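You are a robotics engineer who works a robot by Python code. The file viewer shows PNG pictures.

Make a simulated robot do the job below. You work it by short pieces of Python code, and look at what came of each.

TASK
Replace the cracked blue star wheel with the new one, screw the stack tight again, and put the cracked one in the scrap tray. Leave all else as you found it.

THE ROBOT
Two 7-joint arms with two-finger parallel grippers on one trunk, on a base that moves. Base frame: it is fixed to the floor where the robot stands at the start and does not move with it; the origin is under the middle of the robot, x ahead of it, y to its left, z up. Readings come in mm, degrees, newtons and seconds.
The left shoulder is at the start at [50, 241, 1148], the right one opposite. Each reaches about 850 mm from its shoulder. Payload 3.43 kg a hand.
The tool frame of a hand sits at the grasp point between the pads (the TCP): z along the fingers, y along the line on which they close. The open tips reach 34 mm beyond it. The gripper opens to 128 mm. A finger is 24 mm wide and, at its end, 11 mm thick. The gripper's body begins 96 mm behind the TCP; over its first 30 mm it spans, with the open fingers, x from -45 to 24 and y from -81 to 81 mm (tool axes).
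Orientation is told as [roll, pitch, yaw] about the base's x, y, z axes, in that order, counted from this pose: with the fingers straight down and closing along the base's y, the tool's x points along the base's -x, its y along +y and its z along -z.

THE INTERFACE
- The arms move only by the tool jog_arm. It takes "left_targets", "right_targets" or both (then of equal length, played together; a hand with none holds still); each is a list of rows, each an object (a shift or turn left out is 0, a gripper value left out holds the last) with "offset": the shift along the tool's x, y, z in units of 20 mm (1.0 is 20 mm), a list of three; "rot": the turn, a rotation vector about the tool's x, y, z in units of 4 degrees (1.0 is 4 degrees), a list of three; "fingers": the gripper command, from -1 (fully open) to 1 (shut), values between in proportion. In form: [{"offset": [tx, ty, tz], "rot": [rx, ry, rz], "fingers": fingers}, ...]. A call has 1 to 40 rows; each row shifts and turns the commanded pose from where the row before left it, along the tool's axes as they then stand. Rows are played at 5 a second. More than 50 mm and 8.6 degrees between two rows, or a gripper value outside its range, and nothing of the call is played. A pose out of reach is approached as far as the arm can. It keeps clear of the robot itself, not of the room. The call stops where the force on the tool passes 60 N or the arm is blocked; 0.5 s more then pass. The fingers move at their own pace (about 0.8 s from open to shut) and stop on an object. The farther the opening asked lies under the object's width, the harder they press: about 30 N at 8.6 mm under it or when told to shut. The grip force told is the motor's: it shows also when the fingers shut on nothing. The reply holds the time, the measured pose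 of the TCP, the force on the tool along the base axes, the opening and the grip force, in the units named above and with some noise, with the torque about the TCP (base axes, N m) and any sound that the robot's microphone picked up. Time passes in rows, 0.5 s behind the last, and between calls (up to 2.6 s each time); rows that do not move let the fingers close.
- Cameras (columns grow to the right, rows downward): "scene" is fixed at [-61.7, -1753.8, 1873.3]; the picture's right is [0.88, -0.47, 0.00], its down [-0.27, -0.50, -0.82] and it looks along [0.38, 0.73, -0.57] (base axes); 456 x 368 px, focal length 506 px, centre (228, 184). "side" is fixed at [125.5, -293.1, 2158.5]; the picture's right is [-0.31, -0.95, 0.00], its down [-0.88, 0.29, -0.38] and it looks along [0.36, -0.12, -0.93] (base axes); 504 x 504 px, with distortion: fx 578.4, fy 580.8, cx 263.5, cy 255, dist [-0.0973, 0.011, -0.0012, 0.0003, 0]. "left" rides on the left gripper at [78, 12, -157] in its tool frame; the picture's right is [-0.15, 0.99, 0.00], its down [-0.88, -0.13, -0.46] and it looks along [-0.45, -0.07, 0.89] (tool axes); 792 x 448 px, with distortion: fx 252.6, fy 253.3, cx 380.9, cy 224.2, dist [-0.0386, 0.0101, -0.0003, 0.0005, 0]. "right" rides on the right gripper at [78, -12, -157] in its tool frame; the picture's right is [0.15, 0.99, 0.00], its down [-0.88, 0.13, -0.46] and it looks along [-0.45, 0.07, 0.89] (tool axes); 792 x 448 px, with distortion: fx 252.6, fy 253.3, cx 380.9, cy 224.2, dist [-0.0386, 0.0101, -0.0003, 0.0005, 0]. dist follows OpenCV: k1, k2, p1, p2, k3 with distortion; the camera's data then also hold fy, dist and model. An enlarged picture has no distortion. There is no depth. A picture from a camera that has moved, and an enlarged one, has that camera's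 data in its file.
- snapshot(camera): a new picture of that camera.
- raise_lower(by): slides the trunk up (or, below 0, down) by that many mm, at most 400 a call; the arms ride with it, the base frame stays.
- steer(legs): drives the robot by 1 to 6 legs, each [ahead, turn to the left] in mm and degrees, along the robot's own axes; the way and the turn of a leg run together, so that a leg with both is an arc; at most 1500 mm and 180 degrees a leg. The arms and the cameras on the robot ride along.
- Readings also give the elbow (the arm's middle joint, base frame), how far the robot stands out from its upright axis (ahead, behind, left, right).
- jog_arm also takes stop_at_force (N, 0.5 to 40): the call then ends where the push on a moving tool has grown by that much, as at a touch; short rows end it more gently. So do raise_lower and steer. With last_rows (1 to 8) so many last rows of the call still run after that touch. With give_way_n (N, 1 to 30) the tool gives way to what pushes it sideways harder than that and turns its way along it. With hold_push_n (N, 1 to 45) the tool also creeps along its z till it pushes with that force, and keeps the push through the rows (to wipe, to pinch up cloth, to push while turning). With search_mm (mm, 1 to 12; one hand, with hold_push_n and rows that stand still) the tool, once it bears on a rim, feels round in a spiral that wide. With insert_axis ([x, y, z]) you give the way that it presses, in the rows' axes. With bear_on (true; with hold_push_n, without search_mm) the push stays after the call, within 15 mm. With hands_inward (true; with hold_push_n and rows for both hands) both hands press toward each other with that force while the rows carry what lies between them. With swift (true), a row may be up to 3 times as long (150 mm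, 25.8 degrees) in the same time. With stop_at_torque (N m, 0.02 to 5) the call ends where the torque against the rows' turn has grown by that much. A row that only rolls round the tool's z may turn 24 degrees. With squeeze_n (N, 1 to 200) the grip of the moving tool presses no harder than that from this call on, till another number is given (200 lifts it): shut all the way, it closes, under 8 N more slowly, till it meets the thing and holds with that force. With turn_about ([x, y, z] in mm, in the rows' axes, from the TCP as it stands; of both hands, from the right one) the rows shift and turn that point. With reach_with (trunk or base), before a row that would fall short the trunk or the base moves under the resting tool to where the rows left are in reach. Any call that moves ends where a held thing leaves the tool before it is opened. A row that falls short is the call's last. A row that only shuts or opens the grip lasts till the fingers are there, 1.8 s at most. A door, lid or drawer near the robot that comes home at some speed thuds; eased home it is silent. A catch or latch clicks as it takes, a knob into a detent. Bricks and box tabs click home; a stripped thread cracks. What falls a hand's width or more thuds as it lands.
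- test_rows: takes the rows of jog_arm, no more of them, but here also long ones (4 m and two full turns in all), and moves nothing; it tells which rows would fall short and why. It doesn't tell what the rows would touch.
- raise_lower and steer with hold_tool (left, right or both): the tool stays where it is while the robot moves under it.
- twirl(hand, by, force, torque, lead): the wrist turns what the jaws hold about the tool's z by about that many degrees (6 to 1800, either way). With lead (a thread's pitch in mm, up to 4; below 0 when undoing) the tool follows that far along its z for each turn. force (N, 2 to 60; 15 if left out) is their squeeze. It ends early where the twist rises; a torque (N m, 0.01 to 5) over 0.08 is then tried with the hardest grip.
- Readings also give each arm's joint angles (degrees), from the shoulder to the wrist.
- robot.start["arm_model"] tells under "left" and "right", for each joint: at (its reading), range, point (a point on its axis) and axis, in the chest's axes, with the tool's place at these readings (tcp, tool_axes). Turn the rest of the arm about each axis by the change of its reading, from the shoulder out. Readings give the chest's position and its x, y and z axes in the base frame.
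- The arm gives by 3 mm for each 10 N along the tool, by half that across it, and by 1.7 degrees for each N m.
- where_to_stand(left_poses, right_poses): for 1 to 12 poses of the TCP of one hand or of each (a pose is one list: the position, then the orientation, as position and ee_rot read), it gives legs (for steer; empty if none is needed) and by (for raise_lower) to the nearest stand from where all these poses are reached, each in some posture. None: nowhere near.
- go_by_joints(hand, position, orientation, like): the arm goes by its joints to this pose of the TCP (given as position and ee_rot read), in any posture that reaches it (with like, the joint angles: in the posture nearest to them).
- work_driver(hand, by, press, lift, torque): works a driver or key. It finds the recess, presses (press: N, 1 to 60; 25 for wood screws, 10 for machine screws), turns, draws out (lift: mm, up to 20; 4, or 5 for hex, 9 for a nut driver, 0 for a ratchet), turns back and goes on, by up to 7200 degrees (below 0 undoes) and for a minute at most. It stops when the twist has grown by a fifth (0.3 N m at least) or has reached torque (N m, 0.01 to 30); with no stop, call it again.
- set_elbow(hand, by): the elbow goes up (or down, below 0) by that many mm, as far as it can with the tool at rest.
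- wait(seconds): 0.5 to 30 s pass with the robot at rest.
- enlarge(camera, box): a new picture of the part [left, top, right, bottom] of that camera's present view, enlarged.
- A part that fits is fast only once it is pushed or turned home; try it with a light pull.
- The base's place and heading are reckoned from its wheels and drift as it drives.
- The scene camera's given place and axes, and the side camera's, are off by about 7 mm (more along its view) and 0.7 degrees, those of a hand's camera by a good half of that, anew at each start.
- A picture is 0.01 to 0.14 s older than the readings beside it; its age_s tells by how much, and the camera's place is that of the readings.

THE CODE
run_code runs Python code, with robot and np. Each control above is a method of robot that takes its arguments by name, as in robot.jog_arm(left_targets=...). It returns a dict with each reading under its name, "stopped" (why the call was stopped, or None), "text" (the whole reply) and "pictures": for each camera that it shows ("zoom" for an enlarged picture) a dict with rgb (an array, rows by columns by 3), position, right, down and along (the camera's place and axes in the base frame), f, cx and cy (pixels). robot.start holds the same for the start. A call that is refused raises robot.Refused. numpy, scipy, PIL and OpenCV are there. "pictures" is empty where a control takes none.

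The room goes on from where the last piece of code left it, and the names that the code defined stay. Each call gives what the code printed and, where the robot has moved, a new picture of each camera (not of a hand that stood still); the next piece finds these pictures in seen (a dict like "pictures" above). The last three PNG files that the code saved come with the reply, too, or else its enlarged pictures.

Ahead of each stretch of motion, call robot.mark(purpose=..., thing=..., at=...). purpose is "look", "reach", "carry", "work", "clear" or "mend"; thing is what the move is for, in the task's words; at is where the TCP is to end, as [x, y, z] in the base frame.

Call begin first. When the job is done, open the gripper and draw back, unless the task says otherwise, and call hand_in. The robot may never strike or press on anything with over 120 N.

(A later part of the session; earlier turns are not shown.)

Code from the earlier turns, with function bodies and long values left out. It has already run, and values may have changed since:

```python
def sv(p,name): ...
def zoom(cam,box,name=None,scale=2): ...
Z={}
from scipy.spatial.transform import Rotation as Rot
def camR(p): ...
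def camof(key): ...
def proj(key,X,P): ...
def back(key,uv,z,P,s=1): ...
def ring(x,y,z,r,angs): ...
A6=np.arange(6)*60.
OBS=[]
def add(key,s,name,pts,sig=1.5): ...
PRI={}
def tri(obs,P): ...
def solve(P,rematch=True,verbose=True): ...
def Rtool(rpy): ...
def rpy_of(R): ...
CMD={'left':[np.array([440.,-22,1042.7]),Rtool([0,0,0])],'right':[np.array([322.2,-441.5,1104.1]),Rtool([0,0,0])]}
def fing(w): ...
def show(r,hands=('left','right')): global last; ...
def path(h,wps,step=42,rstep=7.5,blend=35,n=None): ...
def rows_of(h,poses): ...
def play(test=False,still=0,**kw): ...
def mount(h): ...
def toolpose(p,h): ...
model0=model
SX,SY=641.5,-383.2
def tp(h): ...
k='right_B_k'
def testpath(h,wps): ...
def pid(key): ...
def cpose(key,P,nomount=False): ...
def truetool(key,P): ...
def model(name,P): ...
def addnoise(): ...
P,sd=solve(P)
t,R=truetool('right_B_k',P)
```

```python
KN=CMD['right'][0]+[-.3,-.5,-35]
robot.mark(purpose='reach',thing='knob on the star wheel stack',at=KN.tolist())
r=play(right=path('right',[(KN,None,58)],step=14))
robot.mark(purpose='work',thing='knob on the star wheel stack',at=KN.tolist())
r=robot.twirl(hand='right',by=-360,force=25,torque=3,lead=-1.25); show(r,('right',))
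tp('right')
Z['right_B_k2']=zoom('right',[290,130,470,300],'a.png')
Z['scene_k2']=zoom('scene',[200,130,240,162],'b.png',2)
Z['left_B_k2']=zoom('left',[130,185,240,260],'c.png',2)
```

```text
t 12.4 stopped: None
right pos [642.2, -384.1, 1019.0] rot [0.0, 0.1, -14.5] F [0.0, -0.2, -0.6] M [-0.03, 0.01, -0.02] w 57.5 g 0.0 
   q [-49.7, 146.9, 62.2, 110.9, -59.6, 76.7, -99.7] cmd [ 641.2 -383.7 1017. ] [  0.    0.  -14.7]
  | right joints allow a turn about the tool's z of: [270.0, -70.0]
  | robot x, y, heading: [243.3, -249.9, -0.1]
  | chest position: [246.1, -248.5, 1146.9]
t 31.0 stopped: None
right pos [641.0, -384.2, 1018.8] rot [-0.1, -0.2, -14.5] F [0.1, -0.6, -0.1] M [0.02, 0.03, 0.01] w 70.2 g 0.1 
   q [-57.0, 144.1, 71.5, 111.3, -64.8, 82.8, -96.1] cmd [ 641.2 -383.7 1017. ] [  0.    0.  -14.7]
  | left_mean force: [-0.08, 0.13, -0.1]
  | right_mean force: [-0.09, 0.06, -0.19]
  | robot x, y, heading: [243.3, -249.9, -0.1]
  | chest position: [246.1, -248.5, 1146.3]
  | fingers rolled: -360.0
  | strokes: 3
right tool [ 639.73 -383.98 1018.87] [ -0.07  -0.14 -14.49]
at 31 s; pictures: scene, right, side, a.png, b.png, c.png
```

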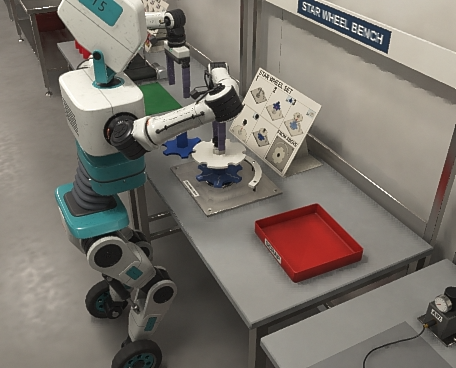

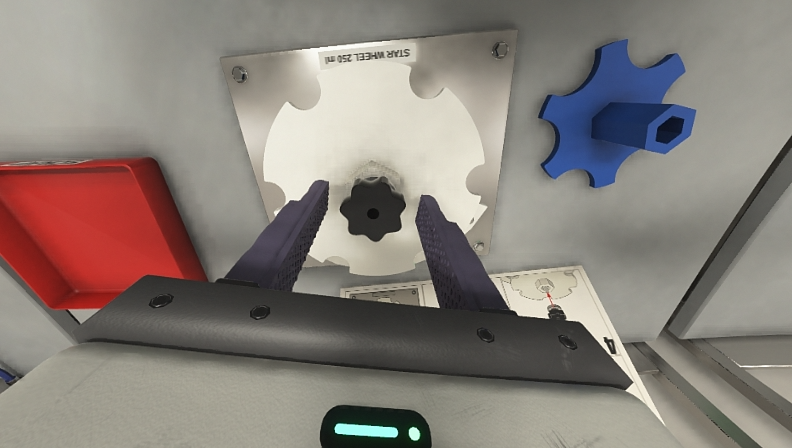

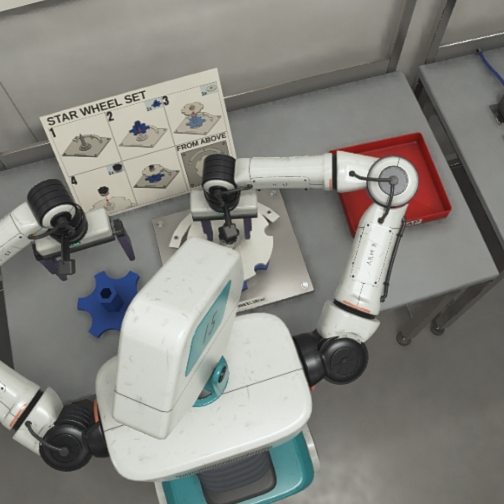

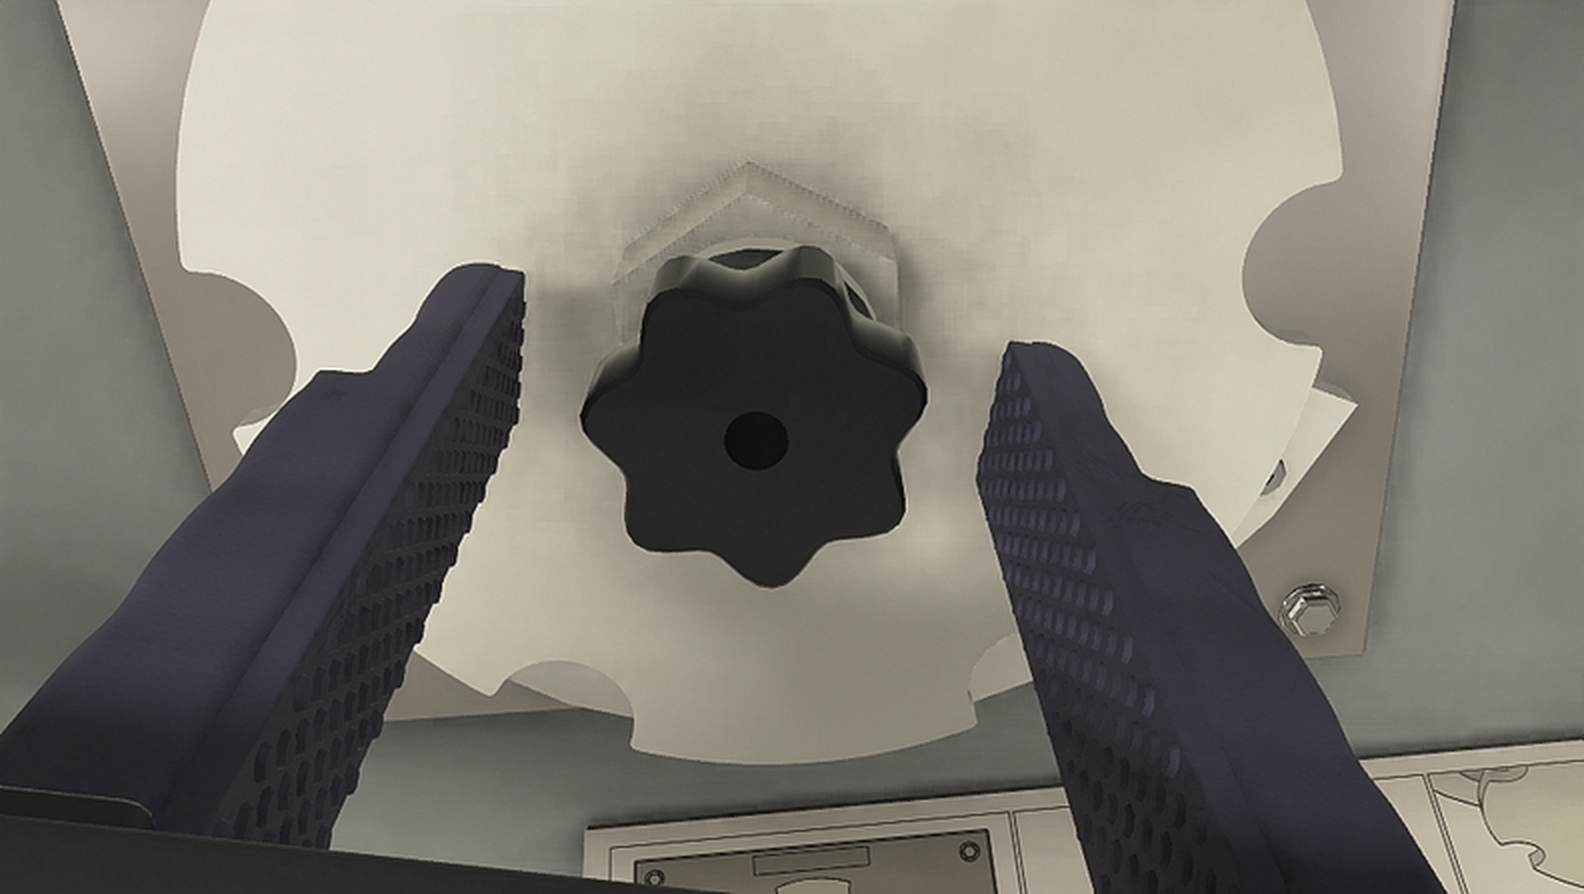

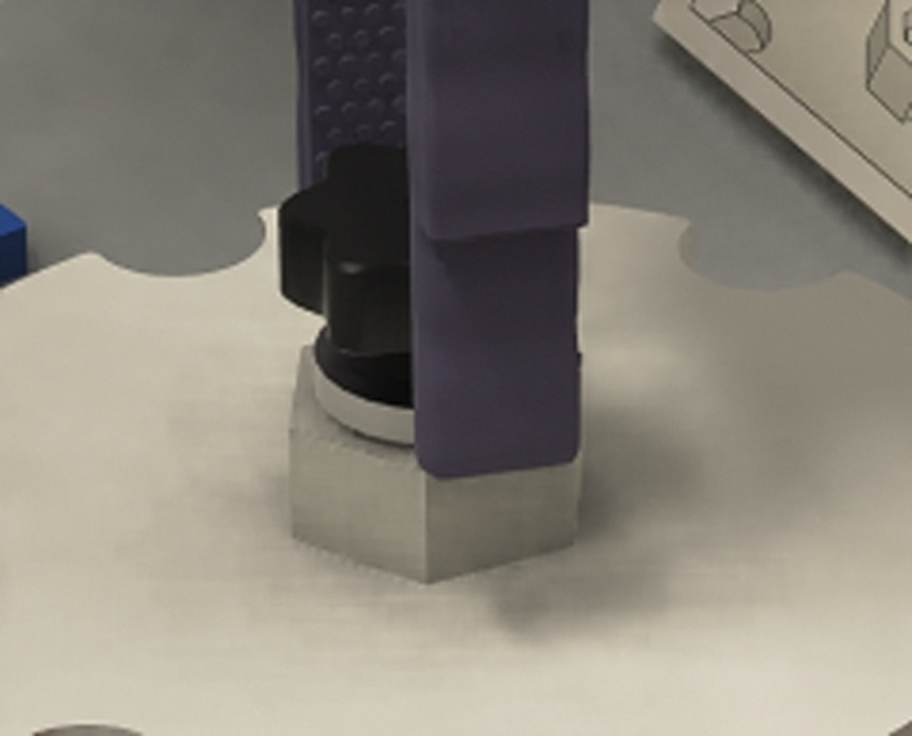

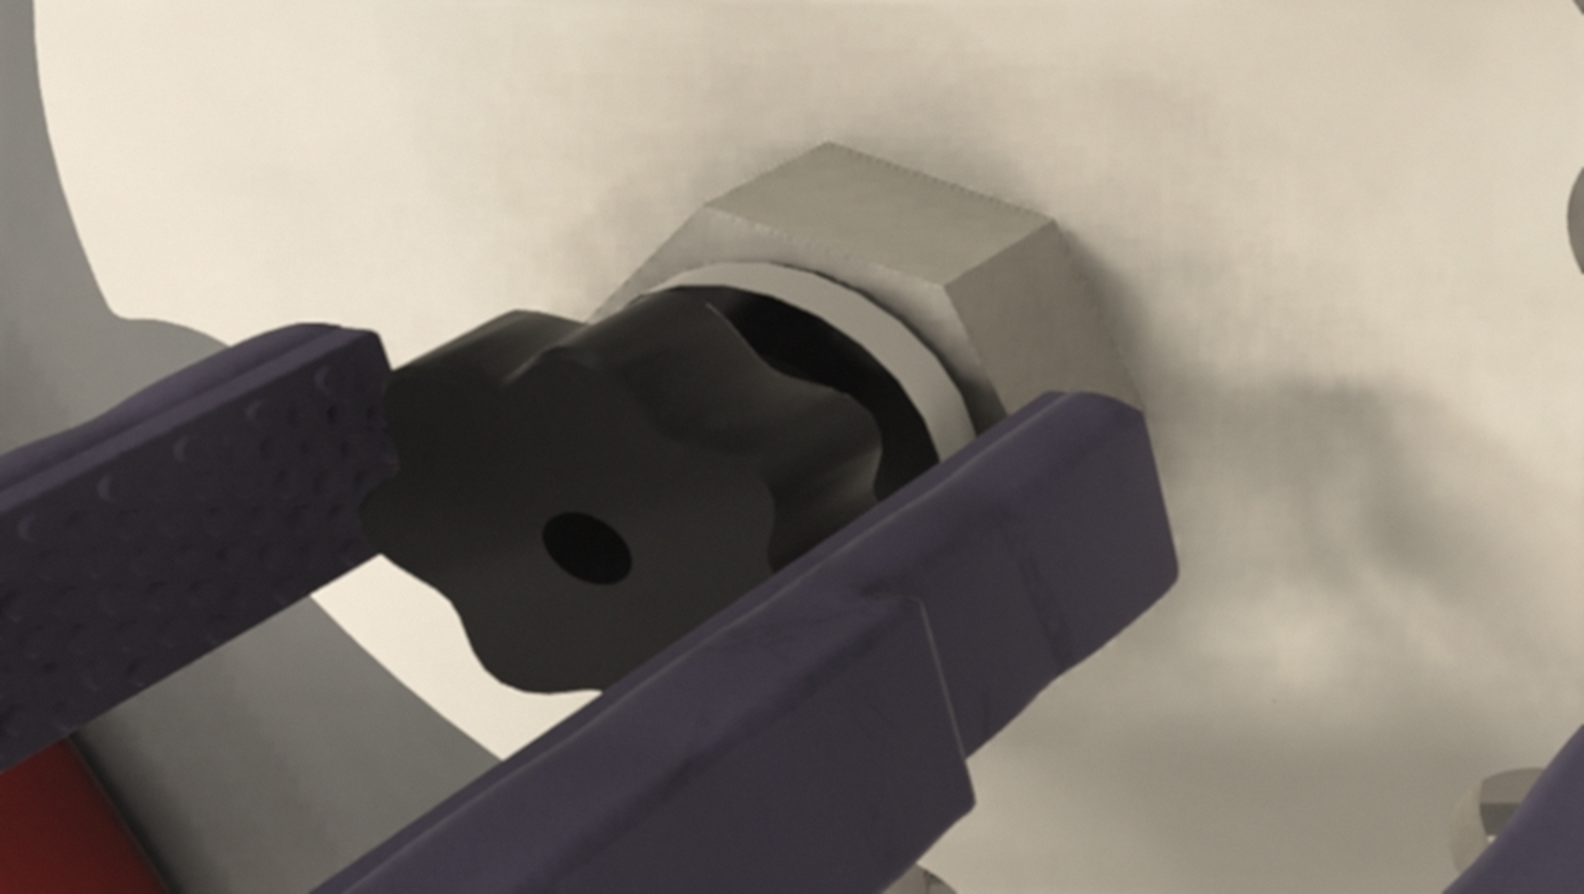

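```python
robot.mark(purpose='work',thing='knob on the star wheel stack',at=(KN+[0,0,7]).tolist())
r=robot.twirl(hand='right',by=-1800,force=20,lead=-1.25); show(r,('right',))
tp('right')
Z['right_B_k3']=zoom('right',[290,130,470,300],'a.png',1)
Z['scene_k3']=zoom('scene',[200,130,240,162],'b.png',2)
Z['left_B_k3']=zoom('left',[130,185,240,260],'c.png',1)
```

```text
t 78.1 stopped: it has come off its thread and is still held
right pos [642.6, -382.7, 1027.9] rot [0.9, -0.7, 45.6] F [-0.2, -0.7, -0.6] M [0.0, 0.06, -0.02] w 46.2 g 16.9 
   q [-58.9, 142.8, 75.7, 110.3, -64.8, 85.7, -156.5] cmd [ 641.2 -383.7 1017. ] [  0.    0.  -14.7]
  | robot x, y, heading: [243.3, -249.9, -0.1]
  | chest position: [245.7, -247.6, 1143.9]
  | fingers rolled: -1140.0
  | strokes: 7
  | stopped: it has come off its thread and is still held
right tool [ 641.25 -383.94 1025.79] [ 0.83 -0.59 45.72]
at 78 s; pictures: scene, right, side, a.png, b.png, c.png
```

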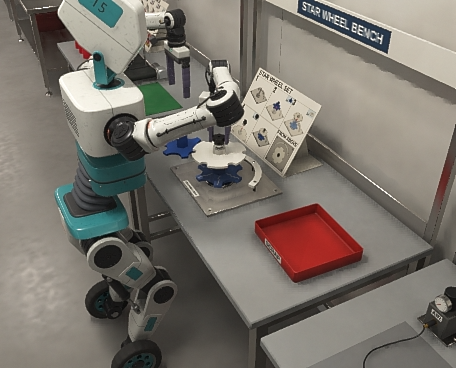

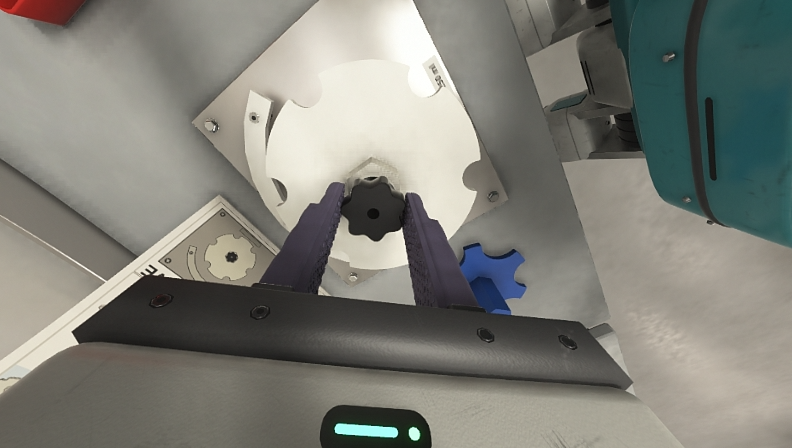

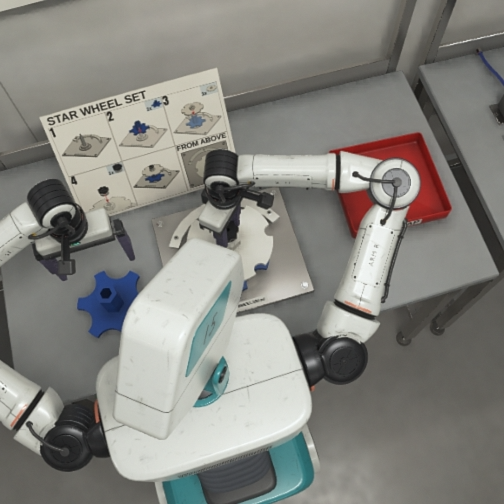

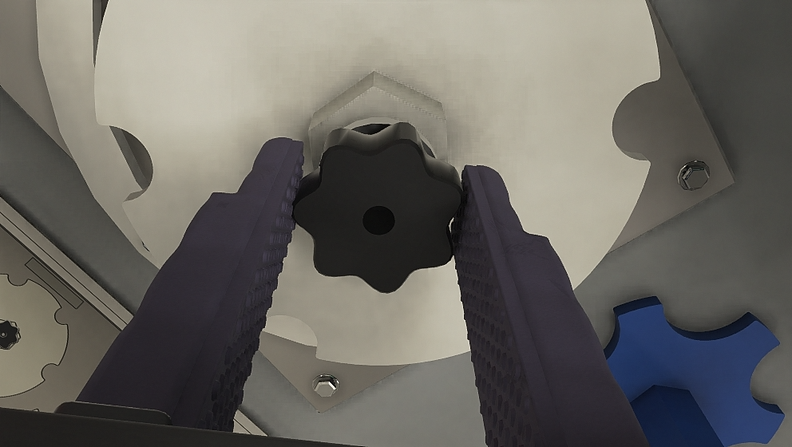

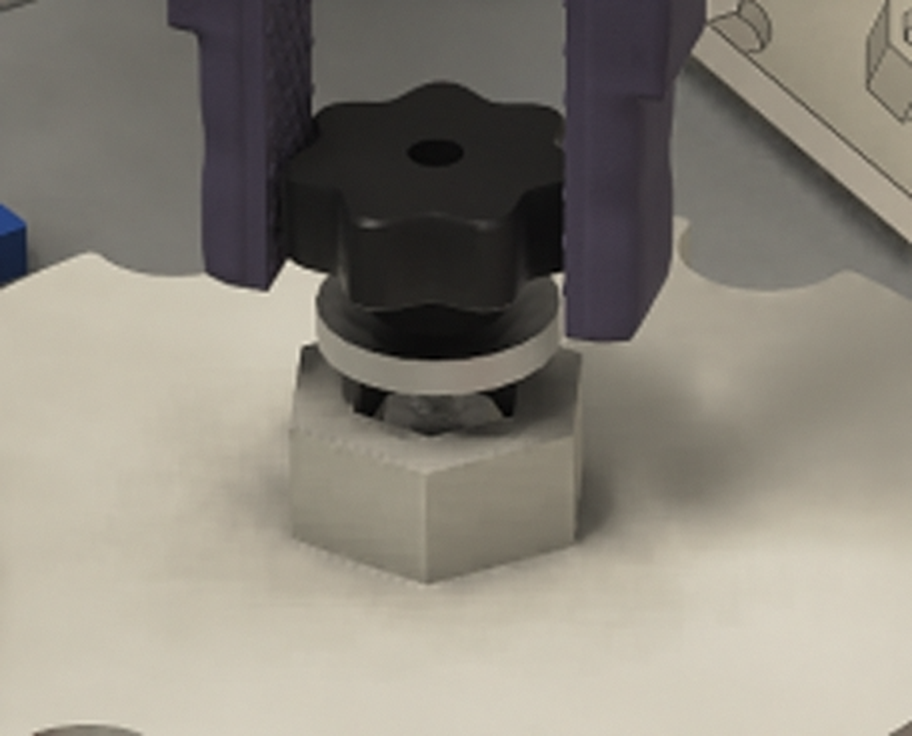

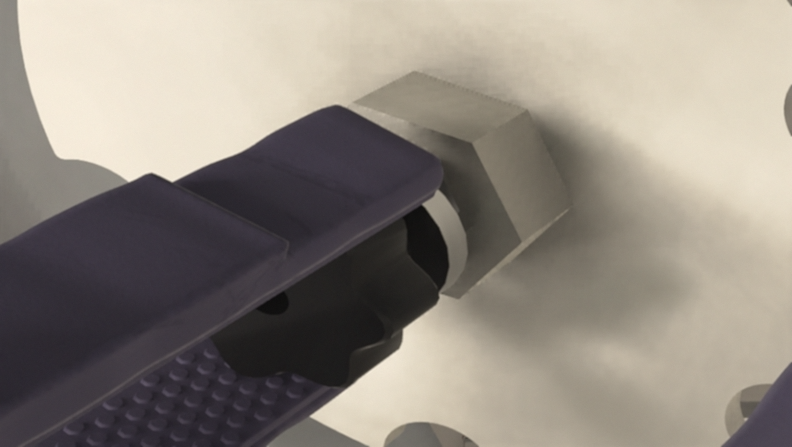

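```python
CMD['right']=[np.array([642.3,-383.3,1026.9]),Rtool([.85,-.62,45.7])]
KP=np.array([560,-620,864.5])
robot.mark(purpose='carry',thing='knob',at=KP.tolist())
pr=path('right',[([642.3,-383.3,1068],[.85,-.62,45.7]),([570,-590,1030],-8),([560,-620,930],-14.7),([560,-620,873],-14.7)],blend=22,step=38)
pl=path('left',[([636,-350,1085],-1.5,72),([640.6,-383.4,1040],-1.5,72)],step=36)
pl=[(CMD['left'][0],CMD['left'][1],None)]*7+pl
n=max(len(pl),len(pr)); print(len(pr),len(pl),[int(np.linalg.norm((pl[min(i,len(pl)-1)][0]-pr[min(i,len(pr)-1)][0])[:2])) for i in range(n)])
print(np.round([p[0] for p in pr]))
rt=play(test=True,right=pr,left=pl)
```

```text
17 17 [276, 281, 301, 322, 343, 364, 385, 393, 387, 374, 361, 344, 320, 296, 273, 257, 249]
[[ 642. -383. 1041.]
 [ 640. -389. 1065.]
 [ 633. -410. 1063.]
 [ 626. -431. 1059.]
 [ 618. -452. 1055.]
 [ 611. -473. 1052.]
 [ 604. -494. 1048.]
 [ 596. -515. 1044.]
 [ 589. -536. 1040.]
 [ 582. -557. 1036.]
 [ 574. -578. 1032.]
 [ 568. -595. 1013.]
 [ 565. -605.  981.]
 [ 562. -614.  949.]
 [ 560. -620.  914.]
 [ 560. -620.  887.]
 [ 560. -620.  873.]]
every row is in reach
at 78 s; pictures: scene, side
```

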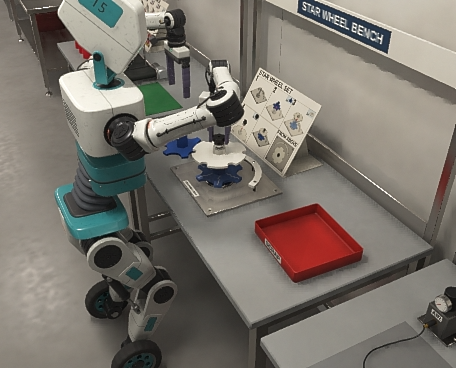

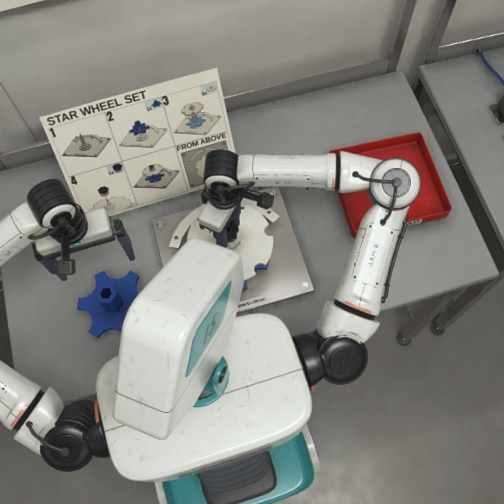

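```python
Rk=CMD['right'][1]
pr=[(np.array([642.3,-383.3,z]),Rk,None) for z in (1031,1039,1052)]+pr[1:]
pl=pl[:2]+pl
r=play(right=pr,left=pl)
if not r['stopped']:
    def line(h,d,n,w=None): p,R=CMD[h]; return [(p+np.array(d,float)*(i+1)/n,R,w) for i in range(n)]
    r=play(right=line('right',[0,0,-13],9),stop_at_force=3)
    tp('right');tp('left')
    Z['right_B_k4']=zoom('right',[290,130,470,300],'a.png',1)
    Z['left_B_w']=zoom('left',[240,80,520,300],'b.png',2)
```

```text
t 83.0 stopped: None
left pos [640.3, -382.6, 1039.5] rot [0.0, 0.0, -1.5] F [-0.8, 0.2, 0.0] M [0.0, -0.01, 0.01] w 72.2 g 0.1 
   q [112.1, -11.8, -91.7, 68.4, -67.5, 92.2, -101.1] cmd [ 640.6 -383.4 1040. ] [ 0.   0.  -1.5]
right pos [556.7, -618.8, 880.0] rot [-0.2, 0.0, -14.4] F [-4.5, -0.9, 22.0] M [-0.07, 0.16, -0.01] w 45.8 g 29.8 
   q [-49.3, 91.3, 42.7, 129.8, -93.6, 84.5, -124.7] cmd [ 560. -620.  873.] [  0.    0.  -14.7]
  | left joints allow a turn about the tool's z of: [70.0, -140.0]
  | right joints allow a turn about the tool's z of: [290.0, -40.0]
  | robot x, y, heading: [243.3, -249.9, -0.1]
  | chest position: [244.0, -248.5, 1142.3]
t 84.3 stopped: stopped in row 4 (right hand): the force on the tool changed by as much as was asked; the commanded pose now lies on the row's line, as far along as the tool got
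right pos [560.2, -620.7, 878.7] rot [-0.3, 0.0, -14.3] F [-0.7, 0.1, 4.7] M [0.02, -0.01, -0.01] w 45.8 g 30.1 
   q [-49.0, 91.5, 42.5, 129.8, -93.7, 84.5, -124.6] cmd [ 560.2 -620.7  878.7] [ -0.3   0.  -14.3]
  | right joints allow a turn about the tool's z of: [290.0, -40.0]
  | robot x, y, heading: [243.3, -249.9, -0.1]
  | chest position: [245.6, -248.7, 1143.1]
  | stopped in row 4 (right hand): the force on the tool changed by as much as was asked; the commanded pose now lies on the row's line, as far along as the tool got
right tool [ 558.24 -619.25  878.99] [ -0.24   0.05 -14.39]
left tool [ 642.14 -382.69 1040.15] [-0.09  0.12 -1.44]
at 84 s; pictures: scene, right, left, side, a.png, b.png
```

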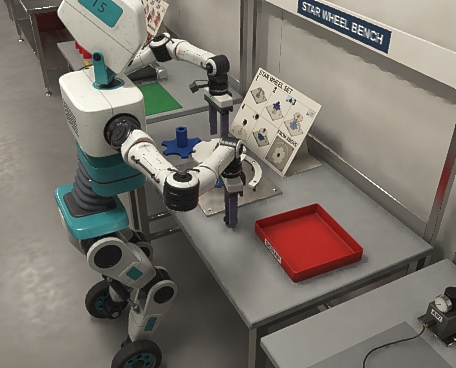

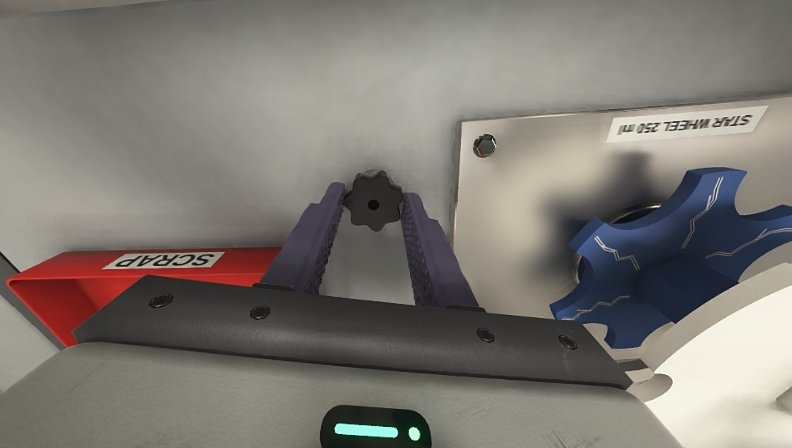

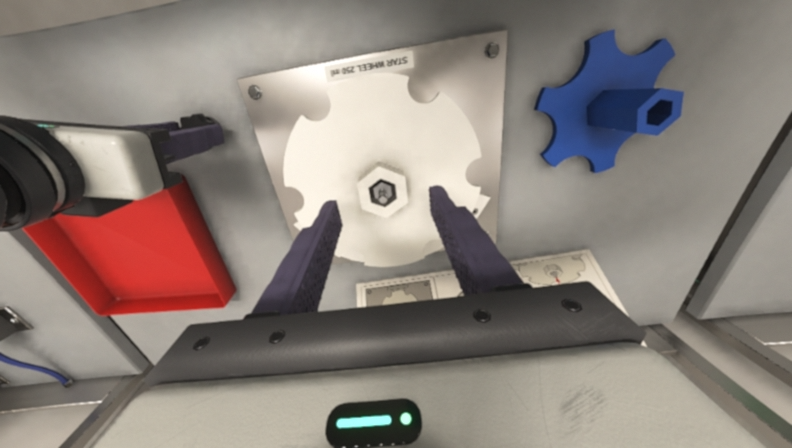

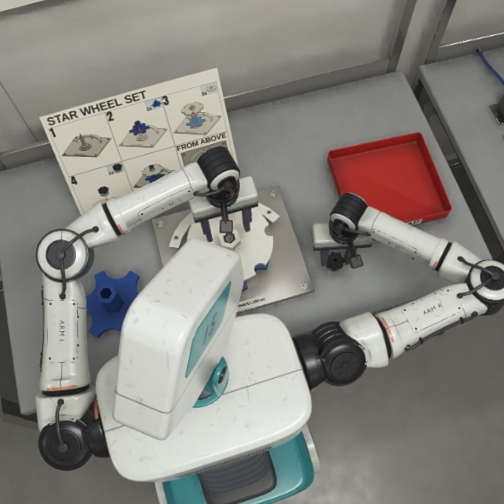

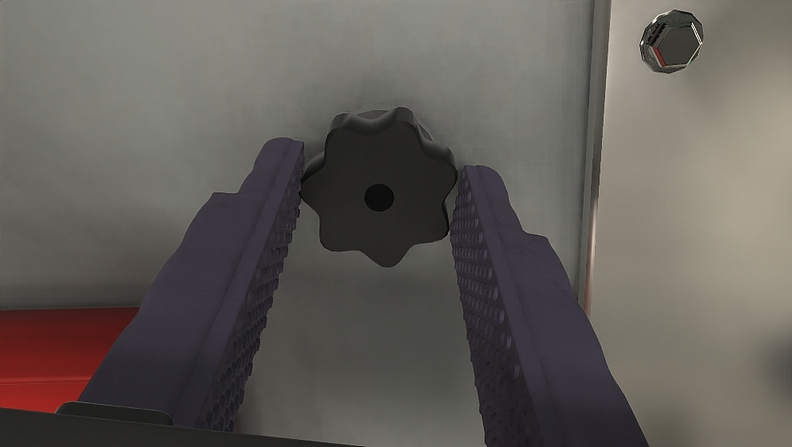

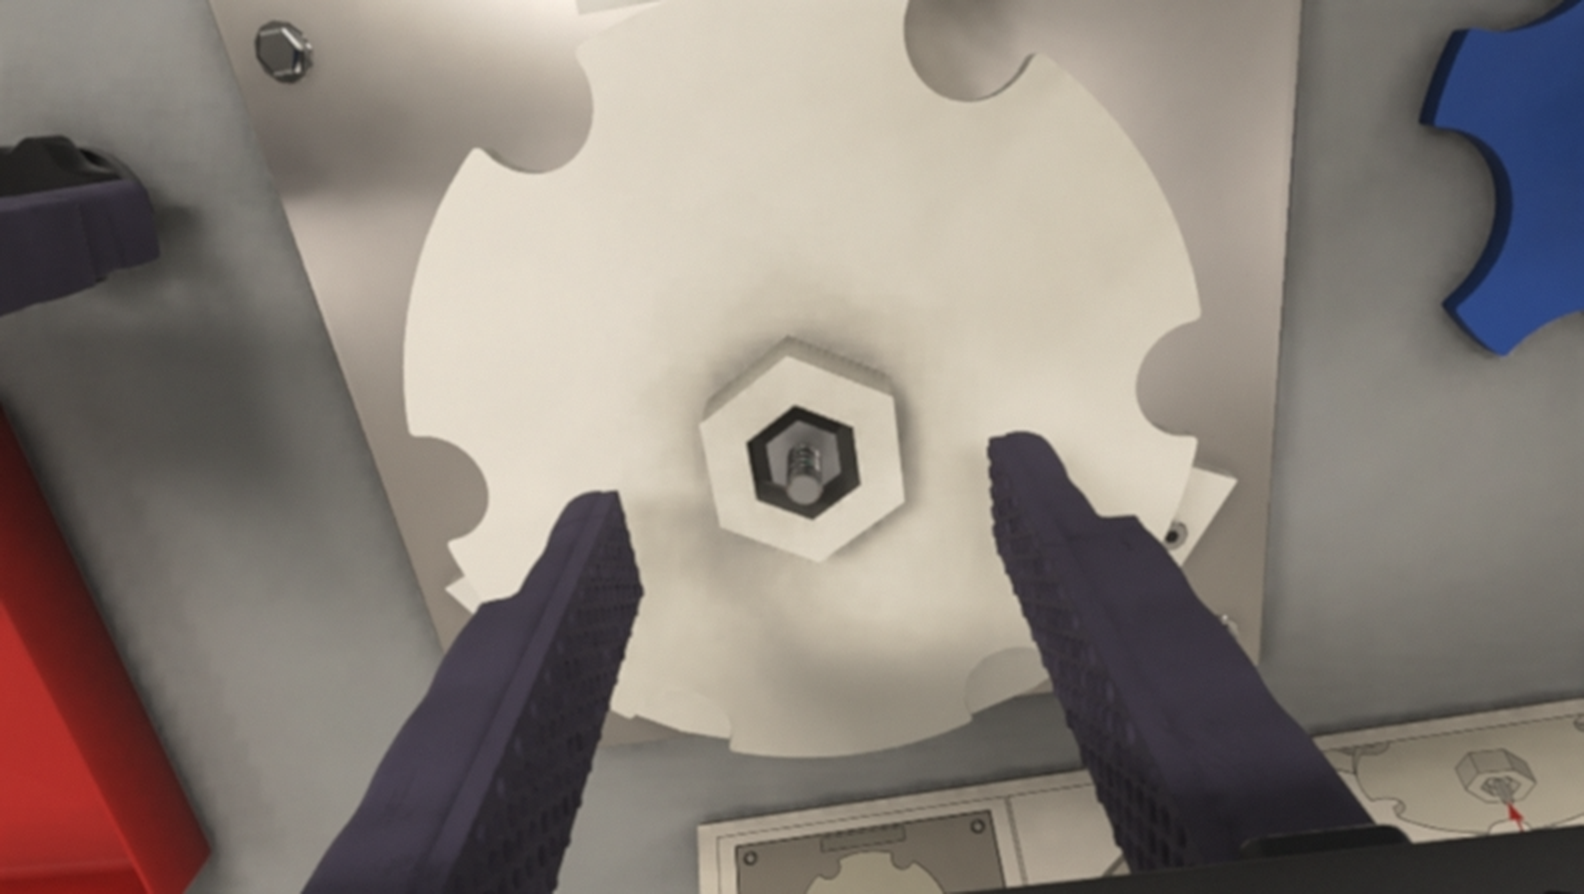

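```python
Z['scene_k4']=zoom('scene',[212,203,252,235],'a.png',2)
Z['side_k4']=zoom('side',[315,243,355,283],'b.png',2)
Z['left_B_w2']=zoom('left',[345,155,420,225],'c.png',2)
for z in (849,851,853): print(back('right_B_k4',(378.3,197.3),z,P))
```

```text
[ 558.86742921 -619.77681497  849.        ]
[ 558.04165042 -619.63455681  851.        ]
[ 557.21587163 -619.49229865  853.        ]
at 84 s; pictures: a.png, b.png, c.png
```

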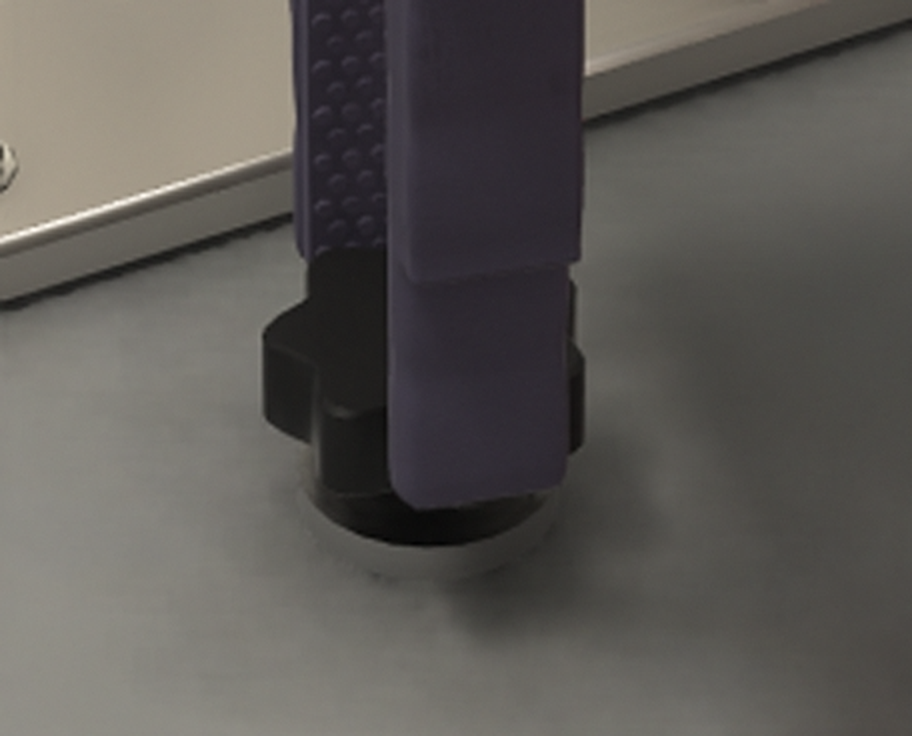

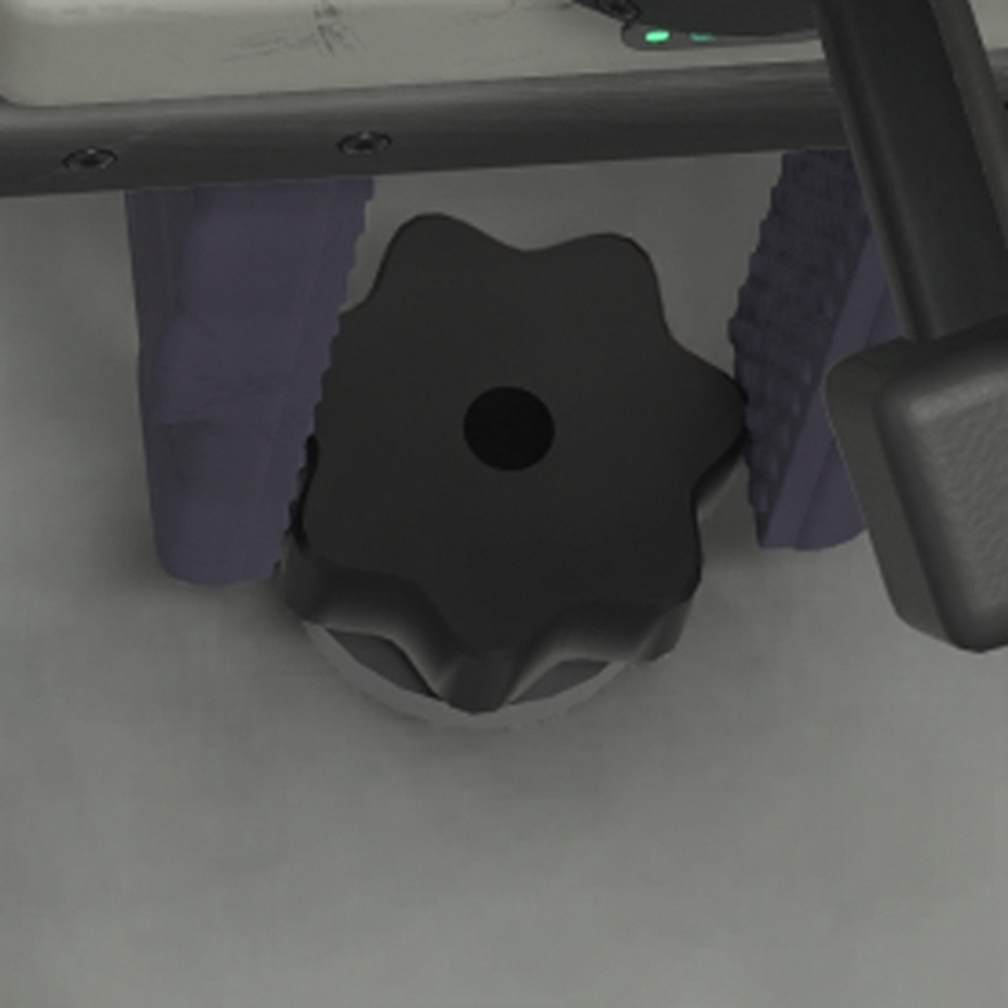

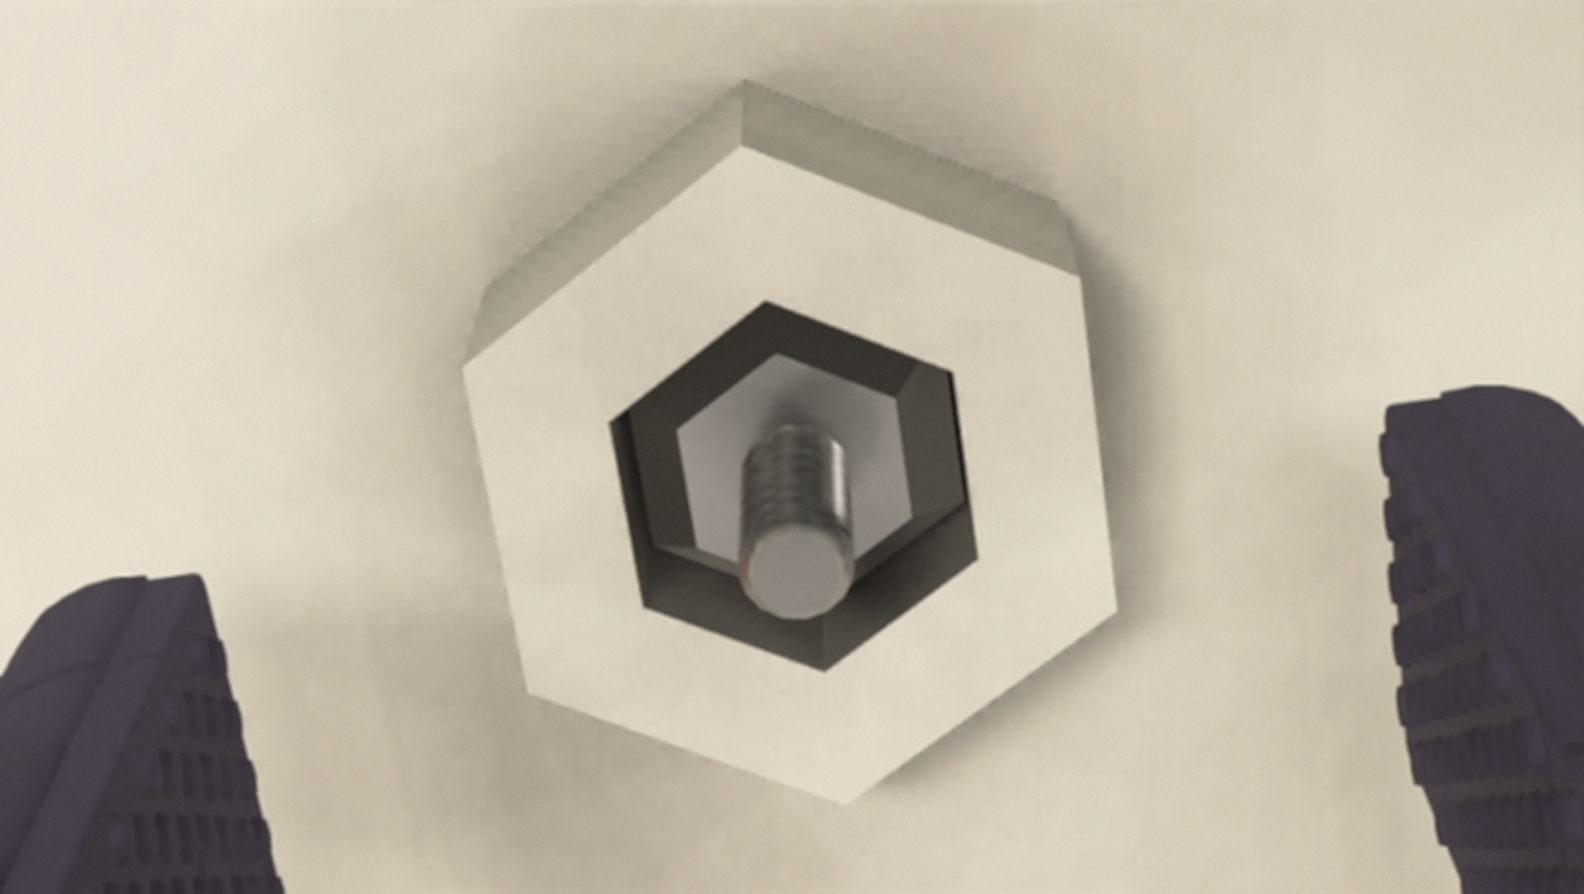

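```python
model1=model
def model(name,P):
    if name=='w.in': return ring(P['sx'],P['sy'],P['zwh'],P['bRi'],A6+P['wth'])
    if name=='s.top': return ring(P['sx'],P['sy'],P['zs'],P['sR'],A6+P['hth'])
    if name=='s.stud': return np.array([[P['sx'],P['sy'],P['zst']]])
    return model1(name,P)
P.update(zs=970,sR=10,hth=-1.5,zst=992)
k='left_B_w2'
add(k,2,'w.top',[(742,145),(1079,277),(1117,611),(846,806),(528,692),(463,367)],3)
add(k,2,'w.in',[(766,300),(952,372),(979,559),(825,672),(644,607),(609,423)],3)
add(k,2,'w.base',[(745,78),(1058,202)],4)
add(k,2,'s.top',[(777,353),(896,399),(912,517),(696,547),(677,431)],4)
add(k,2,'s.stud',[(797,572)],4)
k='left_B_w'
add(k,2,'w.tt',[(475,149),(1037,54),(1202,317),(1197,438),(972,721),(731,751),(447,543),(409,434)],2.5)
add(k,2,'n.tt',[(1468,30),(1436,125),(1458,306),(1505,356)],3)
add(k,2,'@bnr',[(276,51)],2)
addnoise(); P,sd=solve(P,verbose=False)
print({n:round(P[n],2) for n in 'sx sy sth wth hth zs sR zst zw zwh zwb zo zt zk nx ny nth bRi wR'.split()})
t,R=truetool('left_B_w',P); print(t,rpy_of(R),'hubtop-tool',np.array([P['sx'],P['sy'],P['zwh']])-t)
```

```text
{'sx': np.float64(641.19), 'sy': np.float64(-383.44), 'sth': np.float64(-1.46), 'wth': np.float64(-1.49), 'hth': np.float64(-1.66), 'zs': np.float64(968.64), 'sR': np.float64(9.26), 'zst': np.float64(988.25), 'zw': np.float64(952.31), 'zwh': np.float64(972.31), 'zwb': np.float64(944.16), 'zo': np.float64(857.83), 'zt': np.float64(818.26), 'zk': np.float64(1004.51), 'nx': np.float64(626.61), 'ny': np.float64(-79.12), 'nth': np.float64(12.51), 'bRi': np.float64(14.28), 'wR': np.float64(25.37)}
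[ 640.82920807 -382.41618748 1039.28047253] [-0.03512605  0.18545151 -1.45853259] hubtop-tool [  0.35607075  -1.02442278 -66.97256642]
at 84 s; pictures: none, as the robot has not moved
```

```python
robot.mark(purpose='clear',thing='knob',at=[565,-635,1000])
p,R=CMD['right']
pr=[(p,R,70)]+path('right',[([560,-620.7,925],-14.5,70),([565,-635,1000],-8,70)],step=36)
r=play(right=pr)
WG=CMD['left'][0]+[.3,-.9,-50]
robot.mark(purpose='reach',thing='white star wheel',at=WG.tolist())
pl=path('left',[(WG,-1.5,58)],step=18); pl+=[(pl[-1][0],pl[-1][1],0)]
r=play(left=pl,still=3)
tp('left')
Z['left_B_w3']=zoom('left',[330,150,435,260],'a.png',2)
Z['right_B_k5']=zoom('right',[300,100,660,300],'b.png',2)
```

```text
t 87.0 stopped: None
right pos [565.0, -634.5, 1001.1] rot [0.5, -0.1, -8.7] F [-0.1, -0.4, 0.5] M [0.04, -0.01, -0.02] w 69.8 g 0.1 
   q [-33.9, 92.7, 52.4, 124.3, -77.3, 103.4, -133.6] cmd [ 565. -635. 1000.] [ 0.  0. -8.]
  | right joints allow a turn about the tool's z of: [300.0, -30.0]
  | robot x, y, heading: [243.3, -249.9, -0.1]
  | chest position: [245.7, -248.8, 1143.3]
t 90.2 stopped: None
left pos [639.4, -382.4, 987.9] rot [-0.1, 0.1, -1.4] F [1.2, 0.1, 0.2] M [0.0, -0.01, 0.06] w 43.4 g 30.4 
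   q [107.6, -11.5, -95.1, 72.1, -70.8, 87.3, -99.0] cmd [ 640.9 -384.3  990. ] [ 0.   0.  -1.5]
  | left_mean force: [0.13, 0.01, 0.07]
  | right_mean force: [-0.12, 0.01, -0.16]
  | left joints allow a turn about the tool's z of: [70.0, -160.0]
  | robot x, y, heading: [243.3, -249.9, -0.1]
  | chest position: [245.7, -248.9, 1143.3]
left tool [ 640.05 -383.16  989.51] [ 0.04  0.13 -1.32]
at 90 s; pictures: scene, right, left, side, a.png, b.png
```

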